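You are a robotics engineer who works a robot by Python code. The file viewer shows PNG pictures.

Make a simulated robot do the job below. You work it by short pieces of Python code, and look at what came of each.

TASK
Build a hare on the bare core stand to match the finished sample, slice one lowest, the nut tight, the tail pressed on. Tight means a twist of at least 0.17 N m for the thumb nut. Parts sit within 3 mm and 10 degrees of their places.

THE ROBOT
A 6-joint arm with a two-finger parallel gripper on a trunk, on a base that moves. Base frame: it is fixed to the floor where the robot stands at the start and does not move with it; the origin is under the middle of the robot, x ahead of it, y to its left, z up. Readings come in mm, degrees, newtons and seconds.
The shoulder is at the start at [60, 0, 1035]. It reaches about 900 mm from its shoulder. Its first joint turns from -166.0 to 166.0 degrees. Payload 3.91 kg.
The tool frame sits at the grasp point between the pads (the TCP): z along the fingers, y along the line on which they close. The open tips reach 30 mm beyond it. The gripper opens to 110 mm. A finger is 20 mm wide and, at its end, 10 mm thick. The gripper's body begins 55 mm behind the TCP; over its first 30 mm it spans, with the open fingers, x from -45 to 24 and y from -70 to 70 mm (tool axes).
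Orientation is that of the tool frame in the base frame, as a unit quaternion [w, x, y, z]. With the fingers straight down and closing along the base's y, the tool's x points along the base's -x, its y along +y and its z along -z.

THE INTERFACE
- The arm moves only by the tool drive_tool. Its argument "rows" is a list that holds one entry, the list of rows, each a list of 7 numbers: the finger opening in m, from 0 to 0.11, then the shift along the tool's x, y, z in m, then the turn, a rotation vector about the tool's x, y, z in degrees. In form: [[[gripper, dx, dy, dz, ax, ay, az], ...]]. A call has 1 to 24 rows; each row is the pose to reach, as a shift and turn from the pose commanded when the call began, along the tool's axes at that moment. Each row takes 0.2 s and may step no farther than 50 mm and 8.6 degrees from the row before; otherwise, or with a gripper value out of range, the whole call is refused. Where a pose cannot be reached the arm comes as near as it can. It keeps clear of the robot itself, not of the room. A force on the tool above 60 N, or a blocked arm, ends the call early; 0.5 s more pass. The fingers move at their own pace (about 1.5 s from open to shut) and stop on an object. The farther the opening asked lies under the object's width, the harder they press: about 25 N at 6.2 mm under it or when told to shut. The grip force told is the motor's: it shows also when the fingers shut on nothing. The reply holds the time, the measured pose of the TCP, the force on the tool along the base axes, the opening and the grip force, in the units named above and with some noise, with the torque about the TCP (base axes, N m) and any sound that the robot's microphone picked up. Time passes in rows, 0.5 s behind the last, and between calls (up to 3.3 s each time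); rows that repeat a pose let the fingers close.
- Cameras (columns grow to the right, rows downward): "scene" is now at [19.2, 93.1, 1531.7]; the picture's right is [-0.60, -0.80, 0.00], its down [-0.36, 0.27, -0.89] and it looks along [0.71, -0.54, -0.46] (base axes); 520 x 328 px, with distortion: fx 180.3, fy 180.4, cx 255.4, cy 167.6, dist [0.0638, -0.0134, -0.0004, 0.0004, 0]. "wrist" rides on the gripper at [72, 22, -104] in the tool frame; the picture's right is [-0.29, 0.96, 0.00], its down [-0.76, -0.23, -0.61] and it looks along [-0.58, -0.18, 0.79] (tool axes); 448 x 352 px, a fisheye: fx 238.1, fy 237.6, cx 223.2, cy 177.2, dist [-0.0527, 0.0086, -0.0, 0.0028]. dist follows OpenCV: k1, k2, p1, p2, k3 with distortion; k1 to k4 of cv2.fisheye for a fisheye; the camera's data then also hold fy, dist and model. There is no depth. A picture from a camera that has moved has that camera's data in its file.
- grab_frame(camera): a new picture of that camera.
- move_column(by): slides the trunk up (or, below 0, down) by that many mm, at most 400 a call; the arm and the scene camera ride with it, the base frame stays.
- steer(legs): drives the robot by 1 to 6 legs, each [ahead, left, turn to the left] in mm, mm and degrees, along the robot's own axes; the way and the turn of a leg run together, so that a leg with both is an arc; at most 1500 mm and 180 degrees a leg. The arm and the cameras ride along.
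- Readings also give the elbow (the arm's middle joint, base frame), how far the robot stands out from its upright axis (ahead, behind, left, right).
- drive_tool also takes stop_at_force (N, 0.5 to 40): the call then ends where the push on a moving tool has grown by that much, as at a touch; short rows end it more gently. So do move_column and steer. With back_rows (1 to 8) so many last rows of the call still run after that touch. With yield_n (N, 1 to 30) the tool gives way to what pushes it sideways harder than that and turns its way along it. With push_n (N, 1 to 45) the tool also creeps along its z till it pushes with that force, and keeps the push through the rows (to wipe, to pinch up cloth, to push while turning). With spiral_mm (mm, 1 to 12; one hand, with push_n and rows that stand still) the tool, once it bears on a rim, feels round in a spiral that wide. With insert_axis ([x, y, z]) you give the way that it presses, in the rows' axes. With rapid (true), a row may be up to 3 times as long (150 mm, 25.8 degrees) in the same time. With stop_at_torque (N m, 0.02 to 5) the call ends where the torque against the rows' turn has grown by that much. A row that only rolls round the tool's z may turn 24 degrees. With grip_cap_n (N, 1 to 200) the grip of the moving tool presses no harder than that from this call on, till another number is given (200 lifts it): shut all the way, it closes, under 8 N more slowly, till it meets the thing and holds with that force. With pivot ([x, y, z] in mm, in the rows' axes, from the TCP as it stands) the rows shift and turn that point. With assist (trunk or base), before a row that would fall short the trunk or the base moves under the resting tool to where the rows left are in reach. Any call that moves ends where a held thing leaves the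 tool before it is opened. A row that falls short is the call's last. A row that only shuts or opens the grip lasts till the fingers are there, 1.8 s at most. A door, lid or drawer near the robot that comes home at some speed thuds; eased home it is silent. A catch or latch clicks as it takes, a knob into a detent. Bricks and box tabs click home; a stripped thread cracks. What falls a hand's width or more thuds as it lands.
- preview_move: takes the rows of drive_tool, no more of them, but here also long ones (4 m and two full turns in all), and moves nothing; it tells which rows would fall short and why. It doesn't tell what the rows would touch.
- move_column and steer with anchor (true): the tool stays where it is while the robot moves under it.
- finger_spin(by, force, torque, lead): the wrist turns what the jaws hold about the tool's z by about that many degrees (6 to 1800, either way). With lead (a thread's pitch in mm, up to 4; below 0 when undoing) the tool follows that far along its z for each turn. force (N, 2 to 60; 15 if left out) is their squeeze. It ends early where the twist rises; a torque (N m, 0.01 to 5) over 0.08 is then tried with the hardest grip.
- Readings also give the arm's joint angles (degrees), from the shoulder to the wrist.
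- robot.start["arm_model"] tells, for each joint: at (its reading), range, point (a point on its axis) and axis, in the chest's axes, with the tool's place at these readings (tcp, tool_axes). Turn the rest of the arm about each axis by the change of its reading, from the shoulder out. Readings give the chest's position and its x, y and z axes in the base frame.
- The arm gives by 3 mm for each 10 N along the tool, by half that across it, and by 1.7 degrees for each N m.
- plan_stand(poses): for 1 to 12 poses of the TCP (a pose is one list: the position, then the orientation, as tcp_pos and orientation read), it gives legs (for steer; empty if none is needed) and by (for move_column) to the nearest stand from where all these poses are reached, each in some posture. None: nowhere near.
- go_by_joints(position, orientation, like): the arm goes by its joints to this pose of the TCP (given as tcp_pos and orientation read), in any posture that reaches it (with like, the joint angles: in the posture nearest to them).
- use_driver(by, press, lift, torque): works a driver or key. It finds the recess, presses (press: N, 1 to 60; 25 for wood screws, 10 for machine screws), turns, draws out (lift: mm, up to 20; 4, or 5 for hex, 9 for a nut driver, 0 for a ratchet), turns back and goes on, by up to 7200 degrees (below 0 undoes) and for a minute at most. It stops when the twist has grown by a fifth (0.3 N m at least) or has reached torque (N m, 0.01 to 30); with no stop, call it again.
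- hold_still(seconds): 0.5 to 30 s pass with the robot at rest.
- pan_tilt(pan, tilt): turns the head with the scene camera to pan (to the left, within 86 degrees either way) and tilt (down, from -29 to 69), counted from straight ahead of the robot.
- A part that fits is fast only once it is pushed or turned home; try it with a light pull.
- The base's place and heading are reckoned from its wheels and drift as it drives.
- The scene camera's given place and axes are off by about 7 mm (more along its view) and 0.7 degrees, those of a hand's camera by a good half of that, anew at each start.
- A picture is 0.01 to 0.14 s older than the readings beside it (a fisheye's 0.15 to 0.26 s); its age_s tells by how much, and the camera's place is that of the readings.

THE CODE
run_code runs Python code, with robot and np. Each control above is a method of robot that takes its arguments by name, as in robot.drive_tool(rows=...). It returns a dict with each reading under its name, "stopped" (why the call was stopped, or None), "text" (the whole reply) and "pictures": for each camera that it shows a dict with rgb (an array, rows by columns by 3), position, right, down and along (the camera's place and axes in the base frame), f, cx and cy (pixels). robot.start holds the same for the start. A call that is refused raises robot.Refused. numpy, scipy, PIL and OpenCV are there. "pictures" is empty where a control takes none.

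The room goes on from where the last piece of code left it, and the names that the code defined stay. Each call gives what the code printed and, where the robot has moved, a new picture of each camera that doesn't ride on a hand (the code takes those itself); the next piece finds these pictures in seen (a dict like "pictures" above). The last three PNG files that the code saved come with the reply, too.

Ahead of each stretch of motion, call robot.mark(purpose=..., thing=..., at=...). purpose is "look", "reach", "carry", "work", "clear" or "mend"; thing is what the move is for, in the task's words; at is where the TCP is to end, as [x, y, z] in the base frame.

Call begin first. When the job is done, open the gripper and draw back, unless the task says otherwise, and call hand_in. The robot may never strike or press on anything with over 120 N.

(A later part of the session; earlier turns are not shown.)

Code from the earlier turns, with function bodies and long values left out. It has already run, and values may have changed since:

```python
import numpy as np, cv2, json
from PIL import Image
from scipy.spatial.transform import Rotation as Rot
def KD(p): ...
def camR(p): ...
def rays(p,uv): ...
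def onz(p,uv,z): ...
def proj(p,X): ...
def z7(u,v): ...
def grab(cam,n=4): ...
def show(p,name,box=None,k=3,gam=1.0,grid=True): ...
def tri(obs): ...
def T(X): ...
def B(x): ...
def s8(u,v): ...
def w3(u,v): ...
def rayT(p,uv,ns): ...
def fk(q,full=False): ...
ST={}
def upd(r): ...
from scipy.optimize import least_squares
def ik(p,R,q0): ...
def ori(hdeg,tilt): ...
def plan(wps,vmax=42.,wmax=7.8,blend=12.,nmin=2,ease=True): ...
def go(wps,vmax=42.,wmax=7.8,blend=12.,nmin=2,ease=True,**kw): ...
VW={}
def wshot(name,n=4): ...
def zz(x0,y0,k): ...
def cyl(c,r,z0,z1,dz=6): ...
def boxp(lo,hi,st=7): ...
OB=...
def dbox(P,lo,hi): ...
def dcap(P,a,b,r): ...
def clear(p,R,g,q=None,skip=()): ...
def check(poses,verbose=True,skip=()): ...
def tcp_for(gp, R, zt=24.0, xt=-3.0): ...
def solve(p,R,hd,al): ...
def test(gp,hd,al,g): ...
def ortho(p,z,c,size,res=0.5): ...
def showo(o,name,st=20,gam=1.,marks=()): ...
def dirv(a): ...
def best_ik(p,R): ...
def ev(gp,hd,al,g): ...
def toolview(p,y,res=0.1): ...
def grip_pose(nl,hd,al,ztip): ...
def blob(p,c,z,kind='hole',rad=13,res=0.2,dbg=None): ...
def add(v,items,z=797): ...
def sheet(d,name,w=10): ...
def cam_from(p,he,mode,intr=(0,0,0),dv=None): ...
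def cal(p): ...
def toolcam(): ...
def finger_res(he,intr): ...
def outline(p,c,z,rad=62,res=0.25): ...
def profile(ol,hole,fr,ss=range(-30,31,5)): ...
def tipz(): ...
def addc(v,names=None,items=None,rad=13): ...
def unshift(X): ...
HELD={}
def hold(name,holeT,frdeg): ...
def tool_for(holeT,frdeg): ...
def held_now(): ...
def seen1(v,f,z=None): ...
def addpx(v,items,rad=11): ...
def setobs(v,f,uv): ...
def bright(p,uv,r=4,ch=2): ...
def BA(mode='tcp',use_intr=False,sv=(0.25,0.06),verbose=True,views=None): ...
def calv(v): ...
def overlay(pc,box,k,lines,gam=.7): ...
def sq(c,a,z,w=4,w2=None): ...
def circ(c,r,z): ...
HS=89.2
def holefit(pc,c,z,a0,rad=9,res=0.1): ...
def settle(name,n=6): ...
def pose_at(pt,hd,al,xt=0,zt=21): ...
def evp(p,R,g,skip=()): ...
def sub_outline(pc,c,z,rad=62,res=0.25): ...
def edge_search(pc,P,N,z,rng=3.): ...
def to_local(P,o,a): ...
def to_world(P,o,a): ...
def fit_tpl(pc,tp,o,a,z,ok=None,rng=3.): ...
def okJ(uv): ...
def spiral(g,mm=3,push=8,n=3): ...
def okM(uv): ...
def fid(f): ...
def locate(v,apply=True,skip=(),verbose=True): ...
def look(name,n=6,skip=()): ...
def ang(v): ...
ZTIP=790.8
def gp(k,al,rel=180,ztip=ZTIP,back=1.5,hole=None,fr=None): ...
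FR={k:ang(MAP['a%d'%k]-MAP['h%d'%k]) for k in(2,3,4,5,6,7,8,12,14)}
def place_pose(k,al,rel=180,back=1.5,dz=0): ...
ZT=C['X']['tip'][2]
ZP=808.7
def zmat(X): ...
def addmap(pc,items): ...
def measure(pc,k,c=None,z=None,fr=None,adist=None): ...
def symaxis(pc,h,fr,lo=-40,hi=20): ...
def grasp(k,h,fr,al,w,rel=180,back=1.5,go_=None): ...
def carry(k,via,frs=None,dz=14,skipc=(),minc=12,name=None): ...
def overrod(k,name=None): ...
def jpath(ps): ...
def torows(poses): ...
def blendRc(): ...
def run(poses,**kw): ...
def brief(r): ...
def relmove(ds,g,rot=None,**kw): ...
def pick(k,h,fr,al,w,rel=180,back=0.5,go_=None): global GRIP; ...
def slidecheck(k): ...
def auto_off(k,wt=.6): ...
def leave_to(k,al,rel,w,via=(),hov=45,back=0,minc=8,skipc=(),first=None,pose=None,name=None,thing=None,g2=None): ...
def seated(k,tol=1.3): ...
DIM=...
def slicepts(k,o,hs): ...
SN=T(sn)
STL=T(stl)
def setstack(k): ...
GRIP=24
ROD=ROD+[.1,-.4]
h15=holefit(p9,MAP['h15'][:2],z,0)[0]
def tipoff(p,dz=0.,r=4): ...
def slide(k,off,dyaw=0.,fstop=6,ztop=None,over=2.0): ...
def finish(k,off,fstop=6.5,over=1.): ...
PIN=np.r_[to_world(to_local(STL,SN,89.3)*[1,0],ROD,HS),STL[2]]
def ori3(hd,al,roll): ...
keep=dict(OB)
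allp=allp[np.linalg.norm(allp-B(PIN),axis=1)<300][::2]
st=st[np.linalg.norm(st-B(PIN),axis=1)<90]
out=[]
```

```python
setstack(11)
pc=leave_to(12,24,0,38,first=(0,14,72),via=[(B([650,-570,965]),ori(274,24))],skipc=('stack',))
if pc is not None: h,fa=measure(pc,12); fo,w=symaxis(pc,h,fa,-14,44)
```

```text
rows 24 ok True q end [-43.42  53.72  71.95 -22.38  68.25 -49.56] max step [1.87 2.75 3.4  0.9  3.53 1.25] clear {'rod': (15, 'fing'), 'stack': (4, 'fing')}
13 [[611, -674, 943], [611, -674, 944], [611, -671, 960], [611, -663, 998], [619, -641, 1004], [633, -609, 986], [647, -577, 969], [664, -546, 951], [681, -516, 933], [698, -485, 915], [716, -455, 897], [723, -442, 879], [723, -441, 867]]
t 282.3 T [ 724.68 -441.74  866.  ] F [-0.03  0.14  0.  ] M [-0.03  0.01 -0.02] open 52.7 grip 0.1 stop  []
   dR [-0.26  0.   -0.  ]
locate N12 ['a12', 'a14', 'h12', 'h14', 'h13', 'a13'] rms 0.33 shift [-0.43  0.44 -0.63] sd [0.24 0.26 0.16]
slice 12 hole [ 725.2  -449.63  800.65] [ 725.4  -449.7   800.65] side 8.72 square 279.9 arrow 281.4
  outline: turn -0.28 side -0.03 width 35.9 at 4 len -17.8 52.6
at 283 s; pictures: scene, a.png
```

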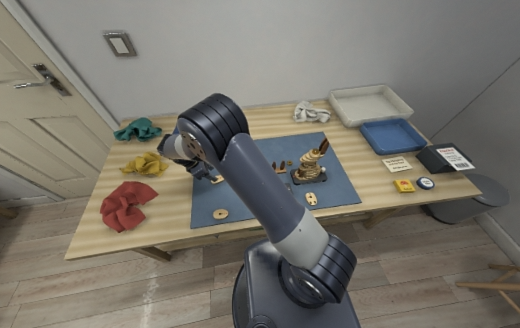

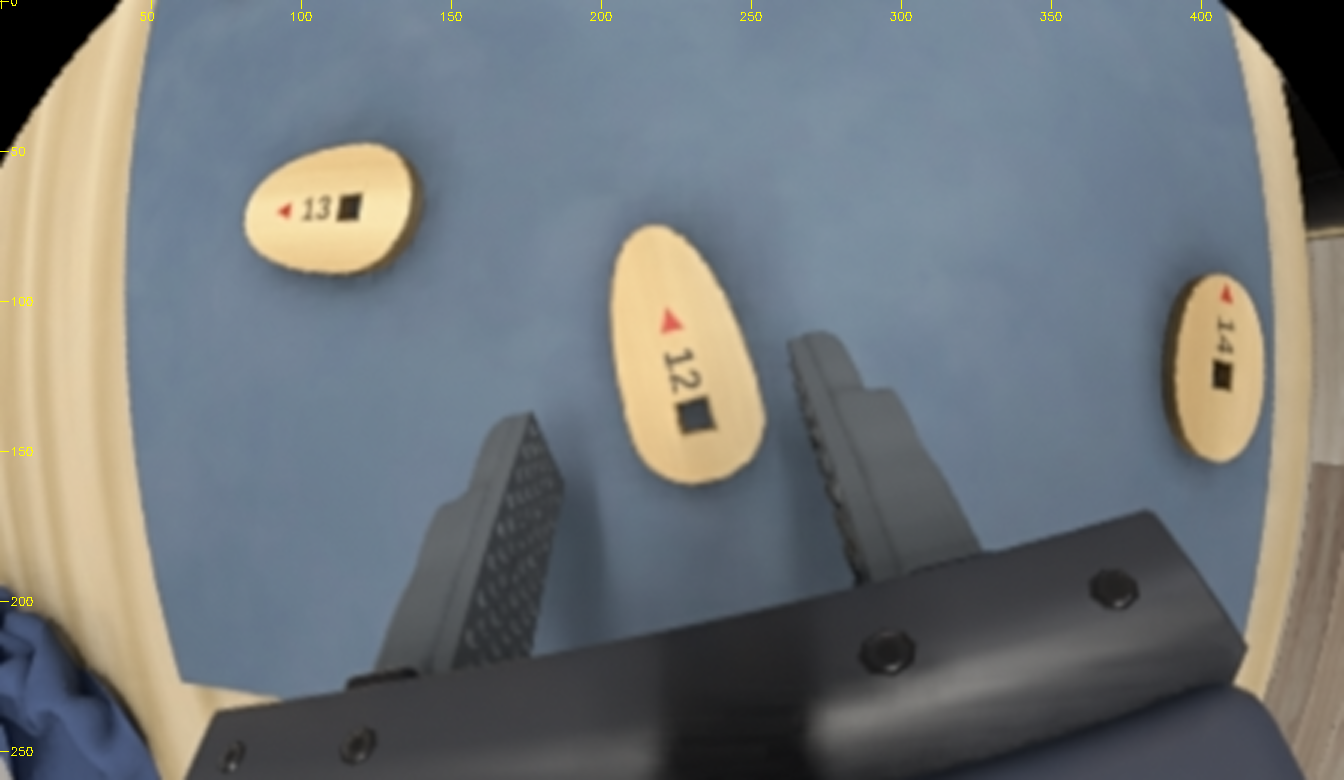

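```python
def carry(k,via,dz=14,skipc=(),minc=5,lastturn=0.,wmax=8.2):
    wps=[(*tool_for(x,f),GRIP) for x,f in via]+[(*tool_for([*ROD,ZT+dz+12],HS+lastturn),GRIP),(*tool_for([*ROD,ZT+dz],HS),GRIP)]
    ps=plan(wps,wmax=wmax,blend=10); ok=check(ps)
    print([T(x[0]+x[1]@HELD['p']).round().astype(int).tolist() for x in ps])
    if not ok or min(v[0] for kk,v in ST['mn'].items() if kk not in('table',)+skipc)<minc: print('NOT RUN'); return None
    robot.mark(purpose='carry',thing='slice %d onto the core rod'%k,at=tool_for([*ROD,ZP+10*k],HS)[0].tolist())
    if len(ps)>24: m=len(ps)//2; run(ps[:m]); ps=ps[m:]
    run(ps); return overrod(k)
h2,f=pick(12,h,(fo+fa)/2,24,w,rel=0,back=-2.5,go_=w+14)
pc=carry(12,[(h2+[0,0,28],f-8),([690,-520,940],190),([635,-635,1003],115)],lastturn=6,wmax=8.5,skipc=('stack',))
```

```text
rows 7 ok True q end [-43.05  58.38  71.88 -22.98  64.14 -47.17] max step [0.13 1.31 0.16 0.15 1.3  0.78] clear {'table': (53, 'body')}
t 284.7 T [ 722.51 -444.51  821.7 ] F [-0.33 -0.15 -0.9 ] M [ 0.02 -0.02 -0.02] open 35.0 grip 21.3 stop  ['mean force: [-0.15, 0.31, 0.12]']
   dR [-0.06 -0.22 -0.01]
locate G12 ['a14', 'h14', 'h13', 'a13'] rms 0.39 shift [0.97 0.87 1.47] sd [0.35 0.24 0.13]
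F [-0.14 -0.3  -0.29] tipz 791.73184196022
slice 12 hole [ 724.98 -450.21  800.65] [ 725.22 -450.23  800.65] side 8.97 square 280.9 arrow 281.3
rows 24 ok True q end [ 10.11  10.69 110.95  26.06  65.91  66.4 ] max step [4.71 3.1  3.89 2.79 4.99 5.91] clear {'rod': (10, 'fing'), 'stack': (58, 'fing')}
[[725, -450, 814], [723, -454, 835], [719, -462, 846], [715, -469, 857], [712, -477, 869], [708, -484, 880], [704, -491, 892], [701, -498, 903], [697, -505, 915], [694, -512, 926], [691, -519, 937], [685, -530, 946], [678, -543, 953], [671, -556, 960], [665, -569, 967], [659, -582, 974], [653, -595, 982], [647, -608, 989], [641, -622, 996], [634, -636, 1002], [624, -657, 1001], [614, -679, 998], [611, -685, 991], [611, -685, 986]]
t 291.0 T [ 612.26 -692.56 1007.3 ] F [-0.39  0.12  0.  ] M [-0.03  0.02  0.02] open 35.0 grip 21.5 stop  []
   dR [-0.1  -0.16 -0.01]
locate R12 ['a14', 'h14'] rms 0.07 shift [ 0.28 -0.18 -0.11] sd [0.56 0.52 0.72]
held [ 612.38 -685.9   984.56] [89.18 -0.18 -0.11] blob [-2.95 -0.14  0.  ] rod-held [-1.36  0.46] F [-0.03  0.2  -0.43]
at 292 s; pictures: scene, a.png, b.png
```

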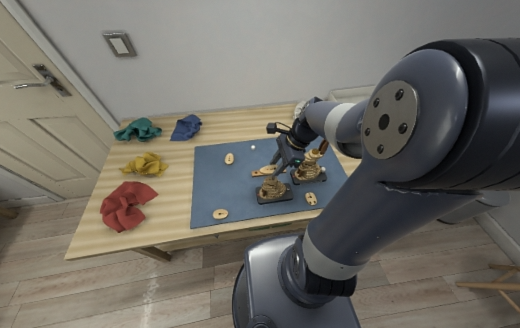

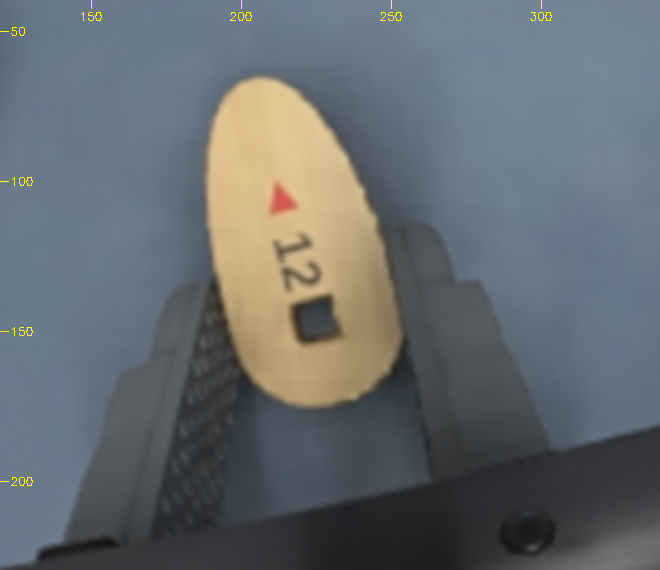

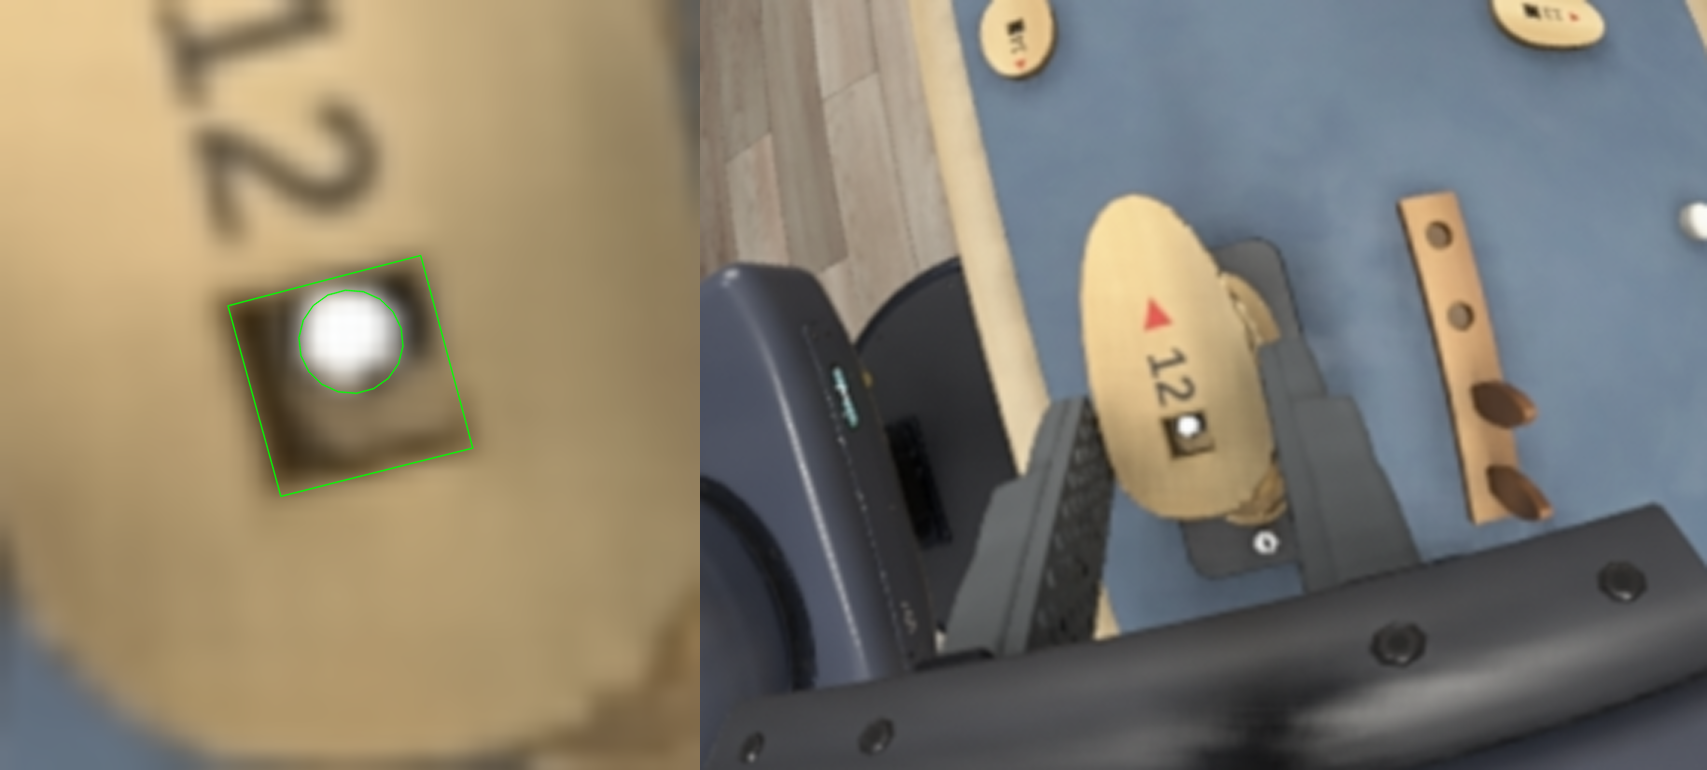

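```python
DIM[12]=(-18,53,36); OB.pop('stack',None)
if slidecheck(12):
    r=slide(12,auto_off(12,.8)*.9,fstop=6.5,over=2.0); print(seated(12,2.2))
    if seated(12,2.2):
        Image.open('a.png').save('c.png'); setstack(12)
        pc=leave_to(13,24,180,40,first=(0,-5,72),via=[(B([685,-645,1005]),ori(114,24))],skipc=('stack',))
        if pc is not None: h,fa=measure(pc,13); fo,w=symaxis(pc,h,fa,-16,34)
```

```text
rows 10 ok True q end [  9.79  18.16 114.79  28.97  55.55  60.68] max step [0.1  0.87 0.53 0.4  1.1  0.72] clear {'rod': (12, 'fing')}
tip [-1.45  0.99] [224.2  143.19] map [-1.36  0.46]
t 296.1 T [ 610.31 -692.3   950.3 ] F [ 2.47 -1.52  4.2 ] M [-0.03 -0.04 -0.01] open 35.0 grip 21.1 stop  []
   dR [-0.03 -0.24 -0.03]
locate S12 [] rms 0.00 shift [0. 0. 0.] sd [0.8 0.8 0.8]
top [ 610.26 -685.48  927.68] wanted 928.2 [89.17 -0.26 -0.05] F [ 1.88 -1.27  4.3 ] rows [ 0.1  0.8  2.5  4.5  7.8 17.1 19.1 21.1 23.6 38.3 53.  54.4 55.4 56.4 57.4 58.4]
True
rows 32 ok True q end [-17.91  68.52  41.03  10.01  92.33  23.69] max step [1.89 2.98 4.57 1.08 3.51 2.26] clear {'rod': (11, 'fing'), 'stack': (4, 'fing')}
17 [[610, -692, 951], [610, -692, 952], [610, -693, 967], [610, -696, 1005], [623, -689, 1019], [645, -673, 1014], [668, -657, 1009], [690, -641, 1001], [709, -625, 986], [729, -610, 971], [748, -594, 956], [768, -578, 941], [787, -562, 926], [807, -547, 911], [826, -531, 896], [834, -524, 878], [834, -524, 867]]
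t 302.5 T [ 834.93 -522.32  866.4 ] F [-0.29 -0.29  1.  ] M [0.   0.02 0.02] open 54.8 grip 0.0 stop  []
   dR [-0.07 -0.19  0.28]
locate N13 ['h13', 'a13'] rms 0.59 shift [ 0.36  0.62 -0.41] sd [0.28 0.29 0.83]
slice 13 hole [ 825.97 -522.8   800.47] [ 825.87 -522.64  800.47] side 8.56 square 350.2 arrow 348.6
  outline: turn 0.02 side -0.02 width 41.6 at 6 len -21.9 44.9
at 303 s; pictures: scene, c.png, a.png
```

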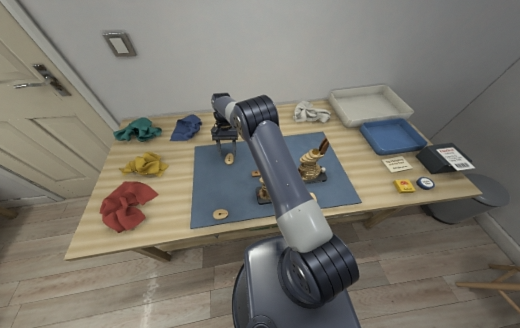

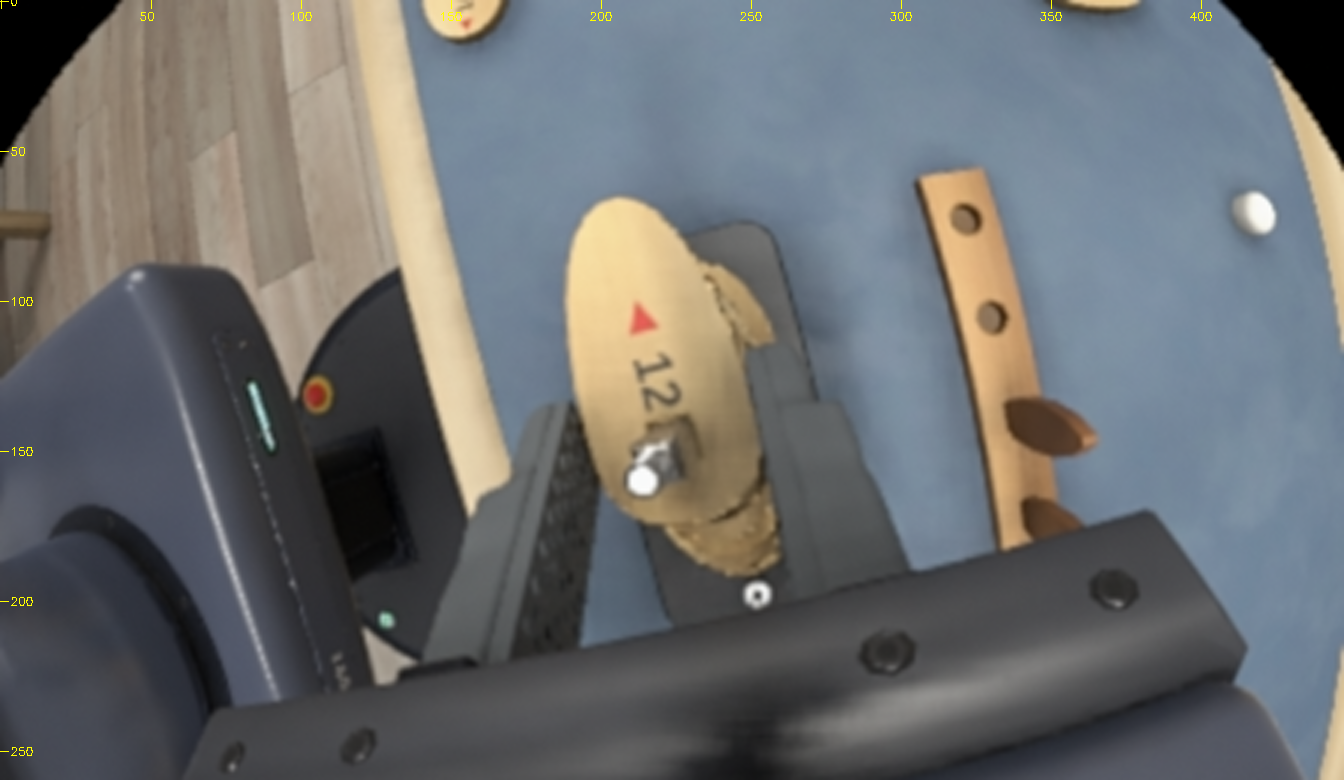

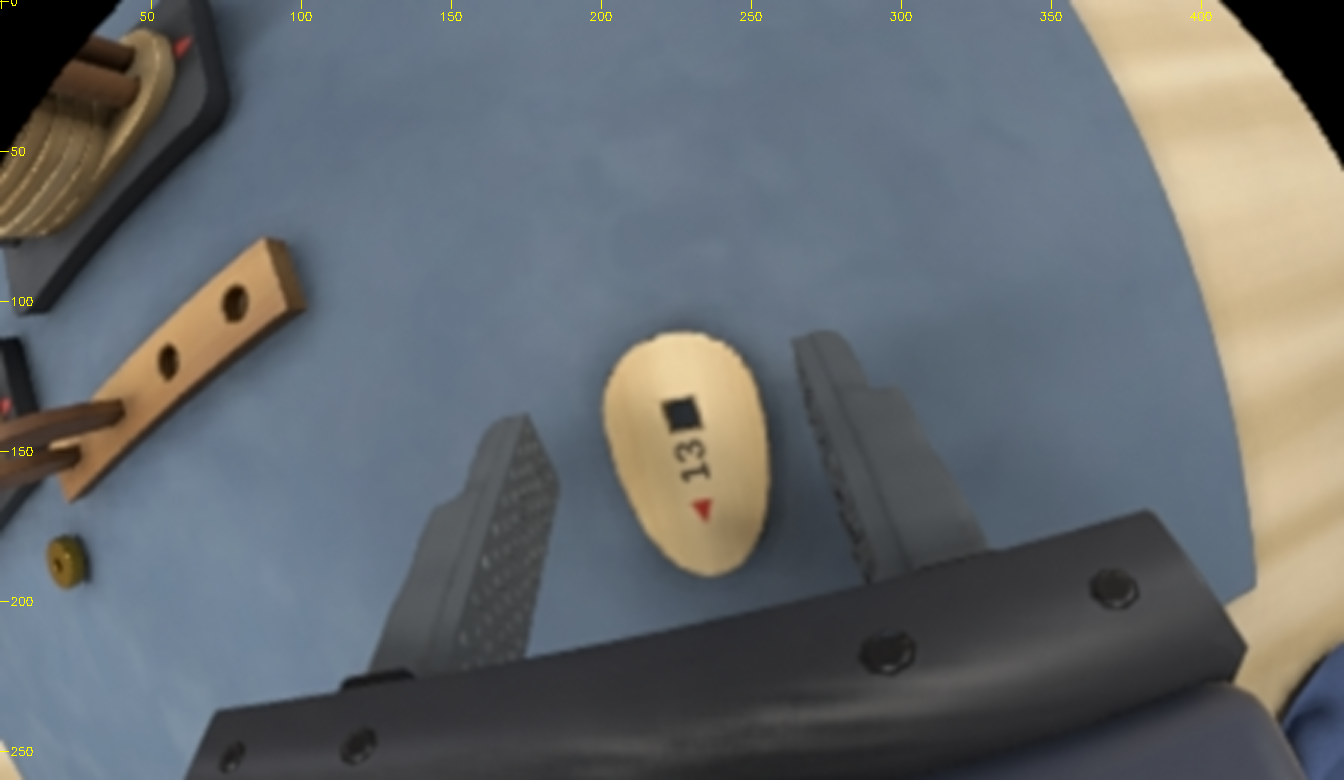

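```python
DIM[13]=(-22,45,42)
h2,f=pick(13,h,(fo+fa)/2,24,w,rel=180,back=-3,go_=w+14)
pc=carry(13,[(h2+[-3,-2,32],f+3),([745,-580,930],35),([650,-650,1003],77)],skipc=('stack',))
```

```text
rows 7 ok True q end [-17.49  72.27  41.48  10.75  87.82  24.68] max step [0.29 1.14 0.13 0.36 1.28 0.47] clear {'table': (53, 'body')}
t 305.2 T [ 836.95 -525.9   823.8 ] F [-0.07 -0.31 -0.2 ] M [0.   0.   0.02] open 40.6 grip 22.7 stop  ['mean force: [0.16, 0.08, 0.08]']
   dR [-0.08  0.31  0.02]
locate G13 [] rms 0.00 shift [0. 0. 0.] sd [0.8 0.8 0.8]
F [0.17 0.08 0.15] tipz 792.2935621134116
slice 13 hole [ 825.89 -523.89  800.47] [ 825.92 -523.97  800.47] side 8.82 square 350.7 arrow 349.4
rows 15 ok True q end [-23.91  13.3  107.66 -23.52  70.75 -56.02] max step [0.82 5.69 7.53 2.9  4.3  6.68] clear {'rod': (14, 'fing'), 'stack': (49, 'fing')}
[[824, -525, 818], [813, -532, 844], [799, -542, 862], [784, -552, 880], [770, -562, 898], [756, -572, 916], [741, -583, 933], [723, -596, 947], [705, -610, 960], [688, -623, 974], [670, -635, 987], [652, -649, 1000], [629, -670, 1000], [614, -683, 994], [611, -685, 986]]
t 309.9 T [ 611.59 -674.91 1006.9 ] F [-0.38 -0.24  0.  ] M [ 0.02 -0.02  0.  ] open 40.6 grip 22.1 stop  []
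   dR [ 0.29 -0.15 -0.02]
locate R13 ['a15', 'aS', 'h15'] rms 0.03 shift [-0.91 -0.67  0.29] sd [0.46 0.56 0.68]
held [ 610.77 -686.66  983.61] [89.16 -0.1   0.25] blob [1.19 0.88 0.  ] rod-held [0.25 1.22] F [0.02 0.23 0.03]
at 310 s; pictures: scene, a.png, b.png
```

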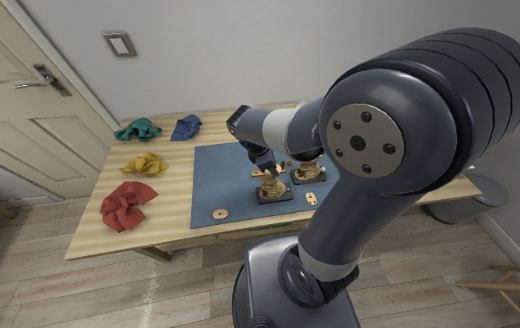

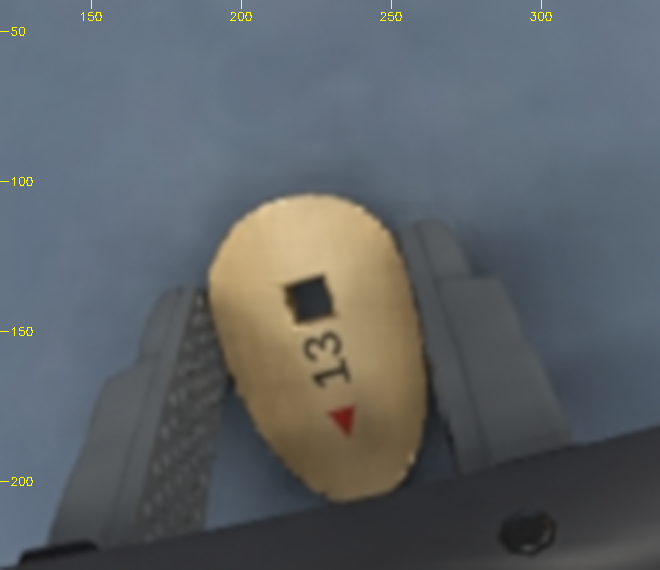

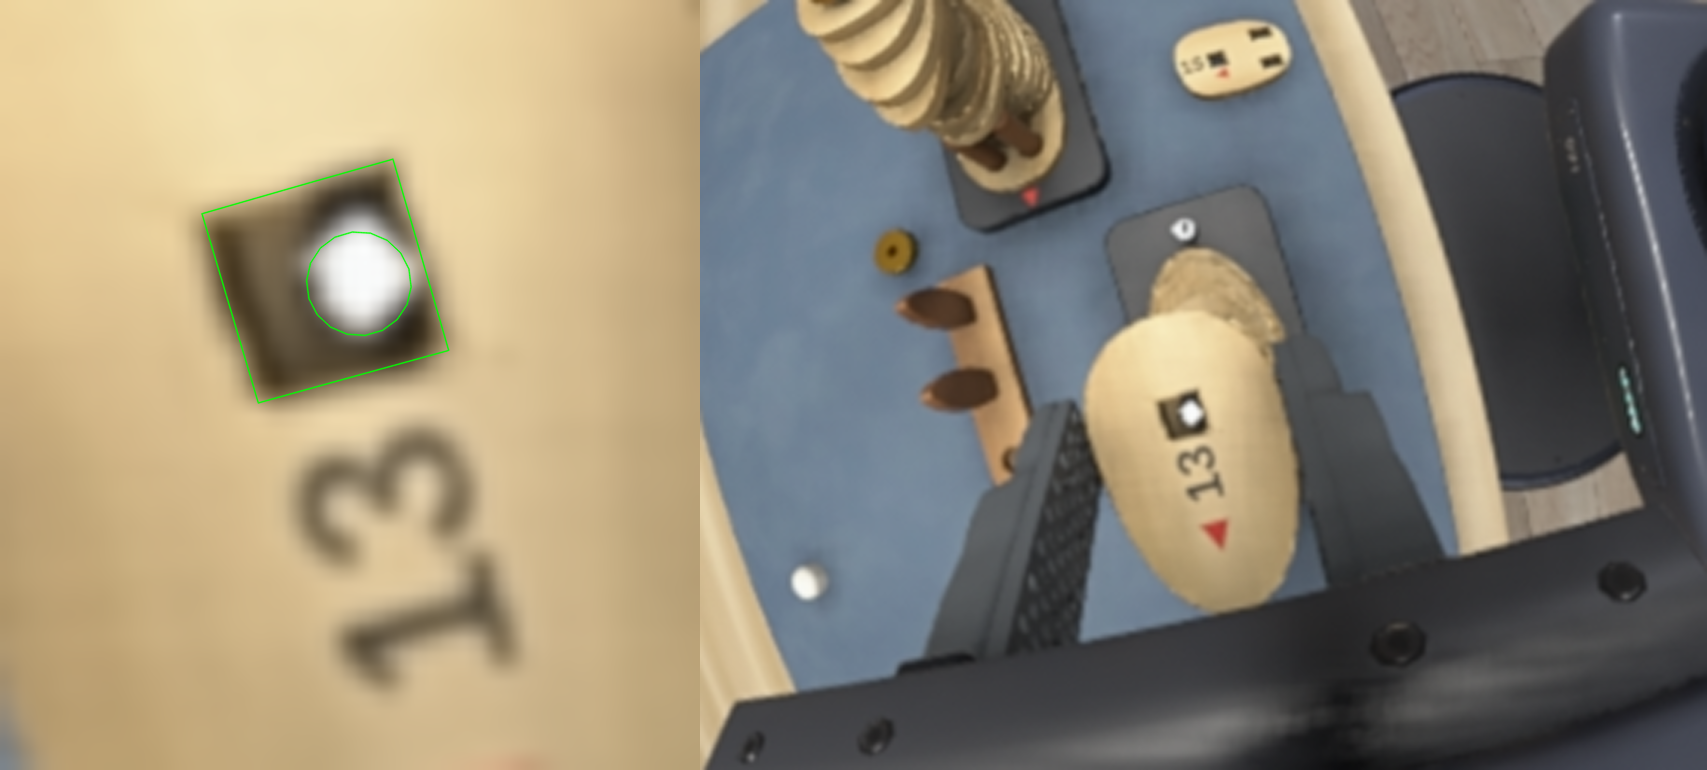

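```python
OB.pop('stack',None)
if slidecheck(13):
    r=slide(13,auto_off(13,.8)*.9,fstop=6.5,over=2.0); print(seated(13,2.2))
    if seated(13,2.2):
        Image.open('a.png').save('c.png'); setstack(13)
        pc=leave_to(14,24,0,42,first=(0,14,55),via=[(B([590,-570,975]),ori(267,24))],skipc=('stack',))
        if pc is not None: h,fa=measure(pc,14); fo,w=symaxis(pc,h,fa,-20,26)
```

```text
rows 10 ok True q end [-23.69  19.14 111.17 -25.06  61.99 -52.02] max step [0.02 0.64 0.41 0.21 0.87 0.46] clear {'rod': (16, 'fing')}
tip [-0.08  0.74] [225.38 138.94] map [0.25 1.22]
t 314.4 T [ 611.09 -674.95  962.  ] F [ 4.97 -0.7   1.1 ] M [-0.02 -0.14  0.07] open 40.6 grip 22.7 stop  []
   dR [ 0.01 -0.39  0.04]
locate S13 ['a15', 'aS', 'h15'] rms 0.11 shift [-0.99  0.42 -0.72] sd [0.48 0.46 0.68]
top [ 610.18 -685.72  937.83] wanted 938.2 [89.21 -0.37  0.08] F [4.61 0.13 1.49] rows [ 0.1  0.4  1.5  3.5  6.8 16.1 18.1 20.1 22.6 32.3 42.  43.4 44.4 45.4 46.4 47.4]
True
rows 22 ok True q end [-54.32  42.95  94.5  -13.52  63.99 -22.87] max step [2.7  2.43 1.75 0.86 3.34 2.85] clear {'rod': (20, 'fing'), 'stack': (3, 'fing')}
12 [[610, -675, 962], [610, -675, 963], [610, -670, 978], [609, -659, 1011], [603, -627, 1001], [595, -592, 985], [587, -559, 967], [580, -529, 944], [572, -499, 922], [565, -468, 899], [562, -456, 879], [561, -455, 867]]
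t 318.6 T [ 561.41 -452.87  864.3 ] F [-0.12  0.19  0.5 ] M [ 0.03 -0.05  0.  ] open 57.8 grip 0.1 stop  []
   dR [-0.08  0.06  0.05]
locate N14 ['a14', 'h14'] rms 0.34 shift [-0.27 -0.17 -0.5 ] sd [0.27 0.27 0.81]
slice 14 hole [ 560.53 -463.35  800.71] [ 560.51 -463.38  800.71] side 8.83 square 266.8 arrow 264.8
  outline: turn -0.67 side 0.08 width 39.5 at 0 len -26.6 31.7
at 319 s; pictures: scene, c.png, a.png
```

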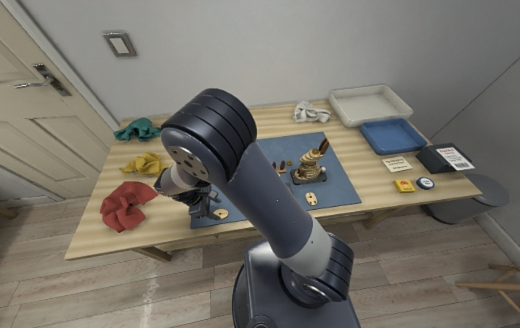

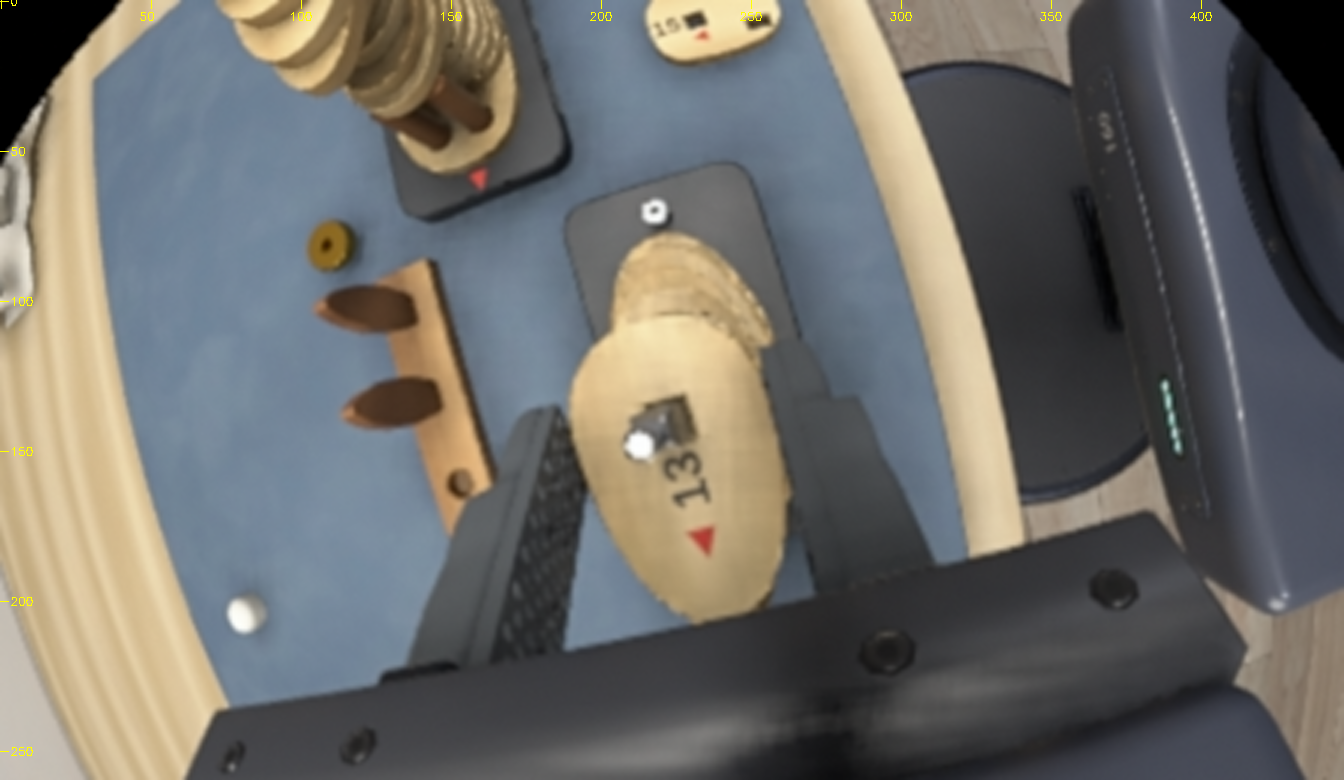

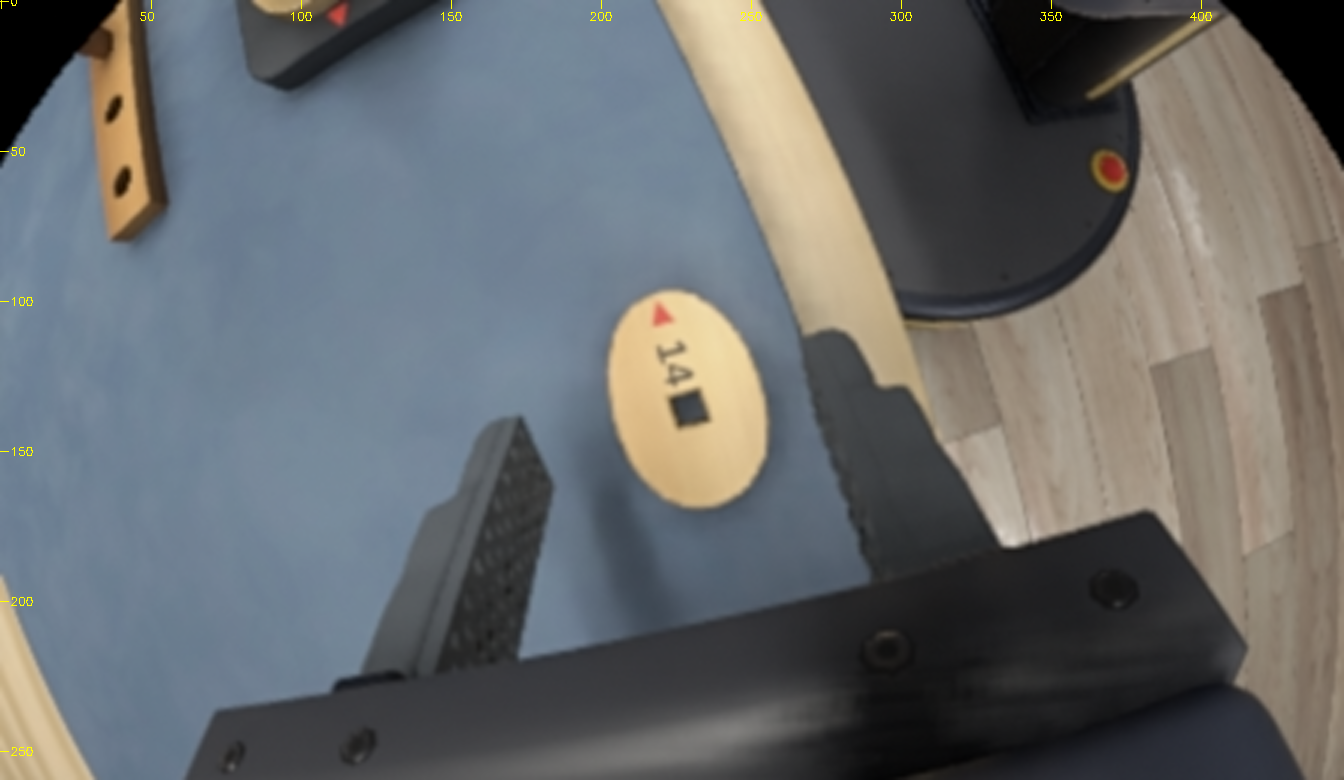

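```python
DIM[14]=(-27,32,40)
h2,f=pick(14,h,(fo+fa)/2,24,w,rel=0,back=0,go_=w+14)
pc=carry(14,[(h2+[0,0,28],f-8),([585,-525,940],180),([605,-635,1003],113)],lastturn=6,wmax=8.3,skipc=('stack',))
```

```text
rows 7 ok True q end [-54.34  48.74  94.5  -14.57  58.25 -21.78] max step [0.06 1.56 0.18 0.27 1.68 0.29] clear {'table': (53, 'body')}
t 321.3 T [ 562.35 -456.5   822.9 ] F [ 0.16  0.26 -0.1 ] M [0.02 0.03 0.03] open 39.0 grip 23.2 stop  ['mean force: [0.03, -0.14, -0.02]']
   dR [-0.29  0.07 -0.15]
locate G14 [] rms 0.00 shift [0. 0. 0.] sd [0.8 0.8 0.8]
F [-0.12  0.06  0.03] tipz 791.5284170008597
slice 14 hole [ 561.77 -463.41  800.71] [ 561.74 -463.43  800.71] side 9.07 square 265.8 arrow 264.7
rows 24 ok True q end [ 10.01  10.78 111.15  26.48  65.4   66.34] max step [4.51 2.35 1.8  2.96 3.83 4.59] clear {'rod': (12, 'fing'), 'stack': (38, 'fing')}
[[562, -463, 813], [563, -466, 833], [565, -473, 845], [567, -479, 856], [569, -486, 868], [571, -492, 879], [573, -498, 890], [576, -505, 902], [578, -511, 913], [581, -517, 925], [584, -523, 936], [586, -533, 945], [588, -546, 952], [590, -558, 959], [593, -571, 967], [595, -584, 974], [597, -597, 981], [600, -610, 989], [602, -623, 996], [605, -637, 1002], [608, -658, 1001], [610, -680, 998], [611, -685, 990], [611, -685, 986]]
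t 327.1 T [ 609.79 -694.1  1008.  ] F [ 0.05  0.09 -0.8 ] M [-0.03 -0.01 -0.02] open 39.0 grip 23.3 stop  []
   dR [-0.04  0.14  0.11]
locate R14 [] rms 0.00 shift [0. 0. 0.] sd [0.8 0.8 0.8]
held [ 609.86 -687.13  985.8 ] [89.31  0.14 -0.04] blob [-0.82 -0.5   0.  ] rod-held [1.16 1.69] F [-0.1   0.04  0.12]
at 328 s; pictures: scene, a.png, b.png
```

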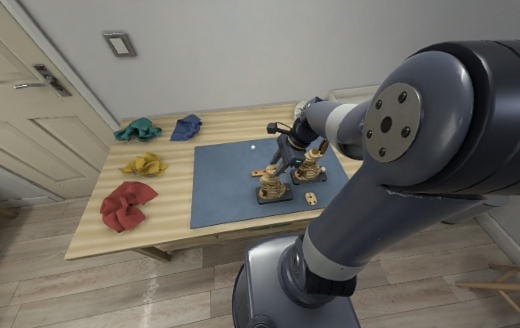

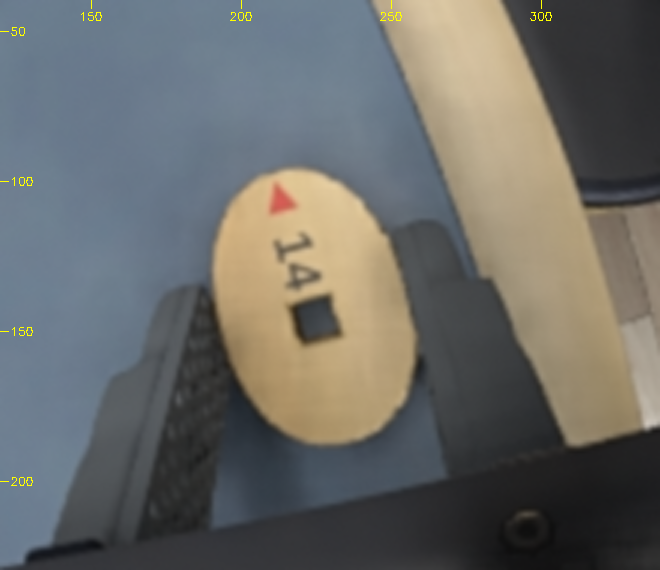

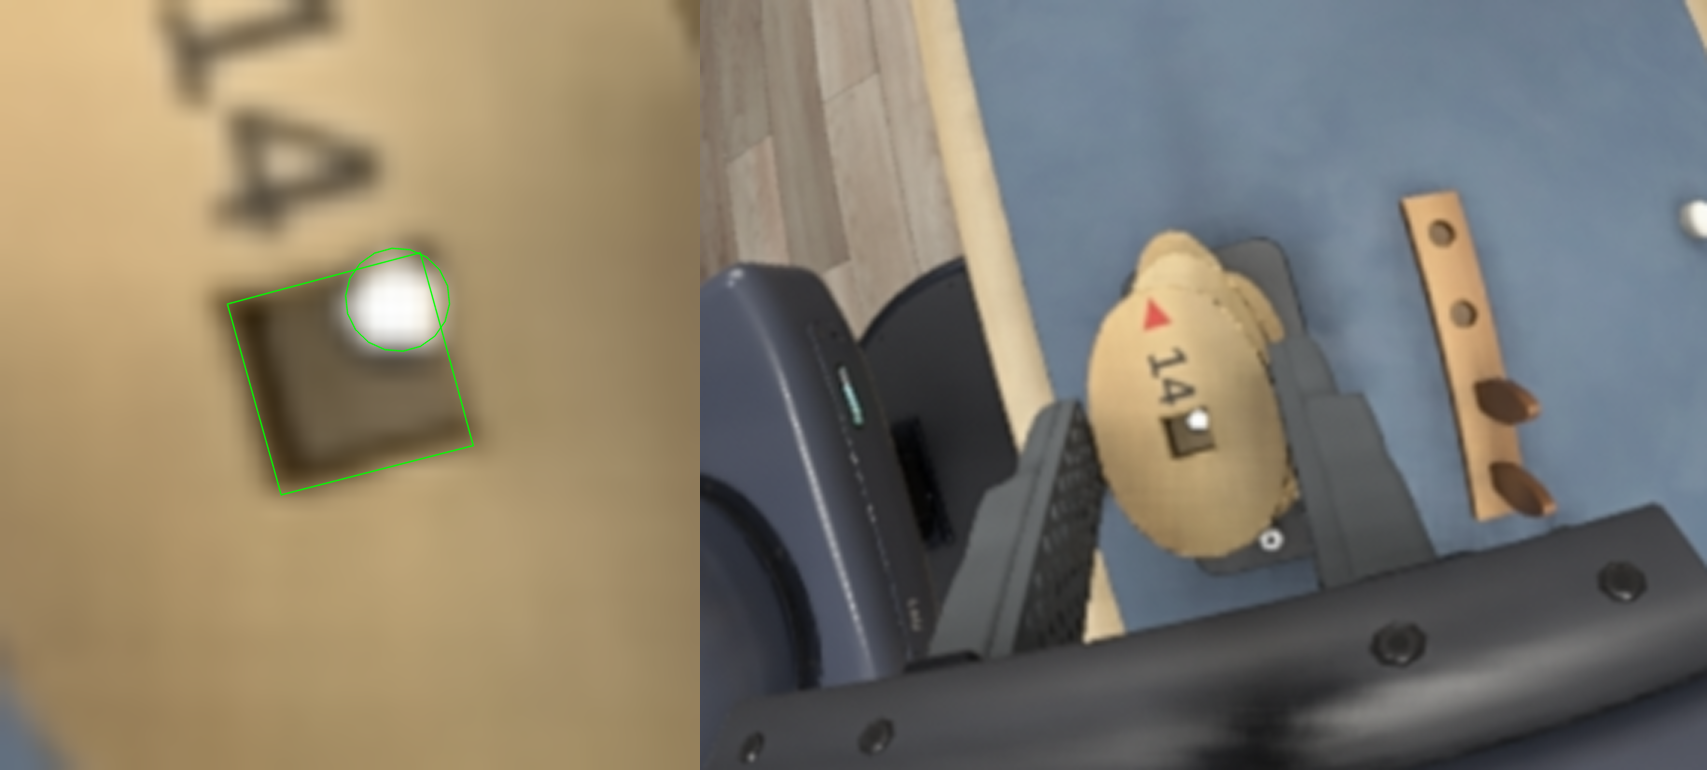

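```python
OB.pop('stack',None)
if slidecheck(14):
    r=slide(14,auto_off(14,.6)*.95,fstop=6.5,over=2.0); print(seated(14,2.2))
setstack(14)
ol,N=sub_outline(cal(VW['N9']),h15[:2],h15[2]); profile(ol,h15,FR[15],range(-30,21,5))
for rel,als in((0,(12,18,24)),(180,(0,5))):
    for al in als: print(rel,al,evp(*gp(15,al,rel,back=0),56),evp(*gp(15,al,rel,ztip=ZTIP+45,back=0),56))
```

```text
rows 10 ok True q end [ 10.43  15.18 114.24  28.02  59.01  62.17] max step [0.24 0.54 0.35 0.23 0.73 0.45] clear {'rod': (15, 'fing')}
tip [1.01 1.36] [227.82 141.44] map [1.16 1.69]
t 331.2 T [ 610.33 -692.08  969.7 ] F [-1.01 -0.32  1.5 ] M [-0.04  0.03  0.02] open 39.0 grip 23.3 stop  []
   dR [-0.04  0.12  0.09]
locate S14 [] rms 0.00 shift [0. 0. 0.] sd [0.8 0.8 0.8]
top [ 610.31 -685.06  947.4 ] wanted 948.2 [89.31  0.14 -0.04] F [-0.74 -0.5  -0.05] rows [ 0.1  2.   3.7  5.7  9.  18.3 20.3 22.3 24.8 34.2 35.6 36.6 37.6 38.6 39.6]
True
len -35.8 20.1 width -19.9 20.0
[(-30, 28.0, -0.1), (-25, 33.4, -0.1), (-20, 36.8, 0.0), (-15, 38.5, 0.0), (-10, 39.5, -0.0), (-5, 39.8, -0.0), (0, 39.8, 0.1), (5, 39.4, 0.0), (10, 37.0, 0.1), (15, 31.2, 0.2), (20, 14.5, -0.2)]
0 12 (array([ 30.,  34., 129.,  43.,   9., 107.]), {'sample': (15, 'cam')}) (array([ 30.,  24., 129.,  20.,  18., 131.]), {'sample': (22, 'cam')})
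0 18 (array([ 33.,  35., 132., 102.,  10.,  46.]), {'sample': (31, 'cam')}) (array([ 33.,  24., 132.,  47.,  14., 101.]), {})
0 24 (array([ 36.,  36., 135., 127.,  18.,  17.]), {}) (array([ 36.,  24., 135.,  86.,  14.,  60.]), {})
180 0 (array([ 25.,  36., 122.,   0.,  23., -26.]), {'sample': (34, 'wrist')}) (array([ 25.,  27., 121.,   0.,  32., -26.]), {})
180 5 (array([ 23.,  37., 118.,  -4.,  29., -21.]), {'sample': (15, 'wrist')}) (array([ 23.,  29., 118.,  -3.,  38., -22.]), {'sample': (23, 'wrist')})
at 332 s; pictures: scene, a.png
```

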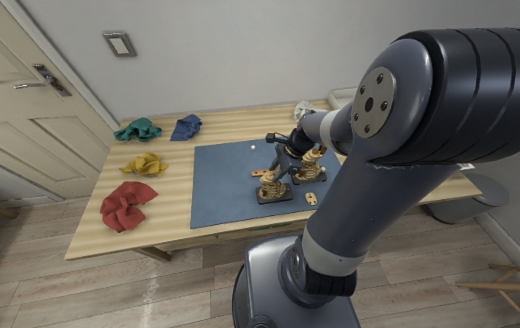

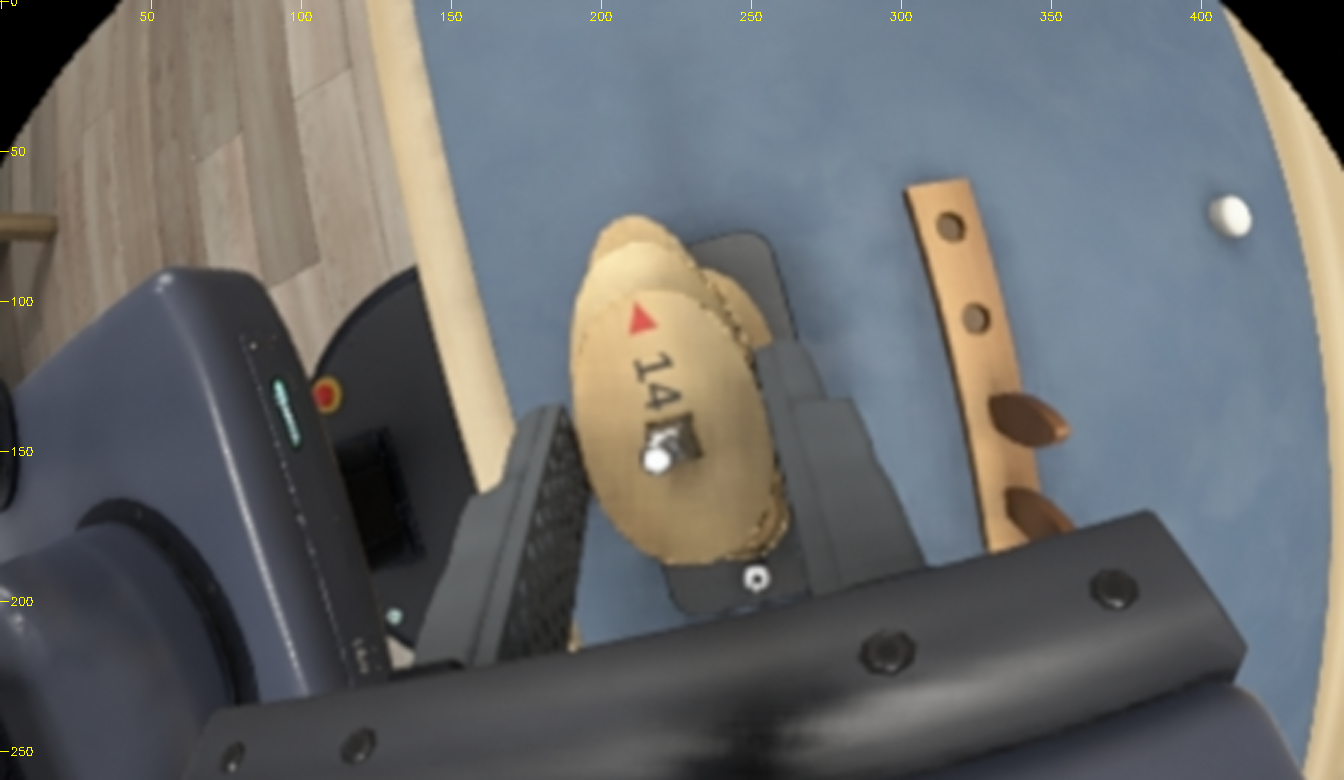

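```python
def circfit(pc,c,z,r,dark=True,rng=2.):
    aa=np.radians(np.arange(0,360,10)); cc=np.c_[np.cos(aa),np.sin(aa)]; x=np.r_[c[:2],r]
    for it in range(3):
        N=-cc if dark else cc; P=x[:2]+cc*x[2]; d,mx=edge_search(pc,P,N,z,rng if it==0 else 1.2); E=P+N*d[:,None]; m=mx>np.percentile(mx,80)*.25
        o=least_squares(lambda y:np.r_[np.linalg.norm(E[m]-y[:2],axis=1)-y[2],(y[2]-r)*1.],x,loss='cauchy',f_scale=.25); x=o.x
    return np.r_[x[:2],z],x[2],np.median(abs(o.fun)),m.mean()
def multi(views,c,z,r,dark=True):
    obs=[]
    for v in views:
        pc=cal(VW[v]); X,rr,rs,fr_=circfit(pc,np.array(c),z,r,dark); obs.append((pc,proj(pc,B(X))[0])); print('  ',v,X,round(rr,2),round(rs,2))
    X,e=tri(obs); print(T(X),e); return T(X)
CF={}
CF['r1']=(multi(['N2','N11','S5','R5','R9','S9','N3'],(726.5,-639.3),804.5,6.8),6.8,True)
CF['r2']=(multi(['N2','N11','S5','R5','R9','S9','N5','S13'],(725.8,-679.4),804.5,6.8),6.8,True)
nu,e=tri([(cal(VW['N4']),w3(568,236)),(cal(VW['N8']),w3(416,123)),(calv('K'),w3(374,186)),(cal(VW['N11']),w3(186,542)),(cal(VW['N7']),w3(187,456))]); NUT=T(nu); print('nut',NUT,e)
print(circfit(cal(VW['G4']),NUT,NUT[2],12,False),circfit(cal(VW['N4']),NUT,NUT[2],12,False),circfit(cal(VW['G4']),NUT,NUT[2],3,True,1.2))
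pn,e=tri([(cal(VW['S13']),w3(654,211)),(cal(VW['S12']),w3(758,594)),(calv('F4'),w3(609,158)),(cal(VW['S2']),w3(622,180)),(cal(VW['N11']),w3(108,141))]); print('pin collar',T(pn),e)
pn,e=tri([(calv('F4'),w3(597,134)),(cal(VW['S2']),w3(611,159)),(cal(VW['N11']),w3(91,135)),(cal(VW['S12']),w3(757,595))]); print('pin tip',T(pn),e)
ims=[overlay(calv('F4'),(185,35,225,75),14,[],.8),overlay(cal(VW['S2']),(185,40,225,80),14,[],.8),overlay(cal(VW['N11']),(20,25,60,65),14,[],.8)]
Image.fromarray(np.hstack(ims)).save('a.png')
```

```text
N2 [ 727.83 -640.39  804.5 ] 6.28 0.13
   N11 [ 727.4  -639.02  804.5 ] 6.67 0.13
   S5 [ 725.47 -639.77  804.5 ] 6.46 0.09
   R5 [ 726.3  -639.29  804.5 ] 6.56 0.15
   R9 [ 726.11 -639.32  804.5 ] 6.72 0.11
   S9 [ 725.76 -639.13  804.5 ] 6.45 0.1
   N3 [ 727.75 -637.97  804.5 ] 6.09 0.23
[ 726.62 -639.38  802.81] [0.2, 0.1, 0.3, 0.3, 0.1, 0.1, 0.3]
   N2 [ 727.08 -680.06  804.5 ] 6.36 0.2
   N11 [ 726.78 -678.51  804.5 ] 6.43 0.09
   S5 [ 724.85 -679.54  804.5 ] 6.59 0.16
   R5 [ 725.67 -679.2   804.5 ] 6.8 0.1
   R9 [ 725.37 -679.04  804.5 ] 6.6 0.14
   S9 [ 725.32 -678.71  804.5 ] 6.48 0.09
   N5 [ 725.72 -678.23  804.5 ] 6.39 0.1
   S13 [ 725.09 -679.81  804.5 ] 6.26 0.2
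[ 726.   -679.44  802.62] [0.1, 0.1, 0.2, 0.3, 0.0, 0.2, 0.1, 0.3]
nut [ 757.48 -808.37  803.95] [0.2, 0.4, 0.3, 0.3, 0.2]
(array([ 757.63, -808.32,  803.95]), np.float64(11.719884383370848), np.float64(0.13458804361041565), np.float64(1.0)) (array([ 757.52, -808.31,  803.95]), np.float64(11.779875745592474), np.float64(0.09923159869200937), np.float64(1.0)) (array([ 757.6 , -808.31,  803.95]), np.float64(3.4177470902271008), np.float64(0.05359014203582735), np.float64(1.0))
pin collar [ 609.52 -757.1   823.08] [0.5, 0.3, 0.8, 0.7, 0.9]
pin tip [ 609.51 -755.63  833.7 ] [0.1, 1.2, 0.9, 1.6]
at 332 s; pictures: a.png
```

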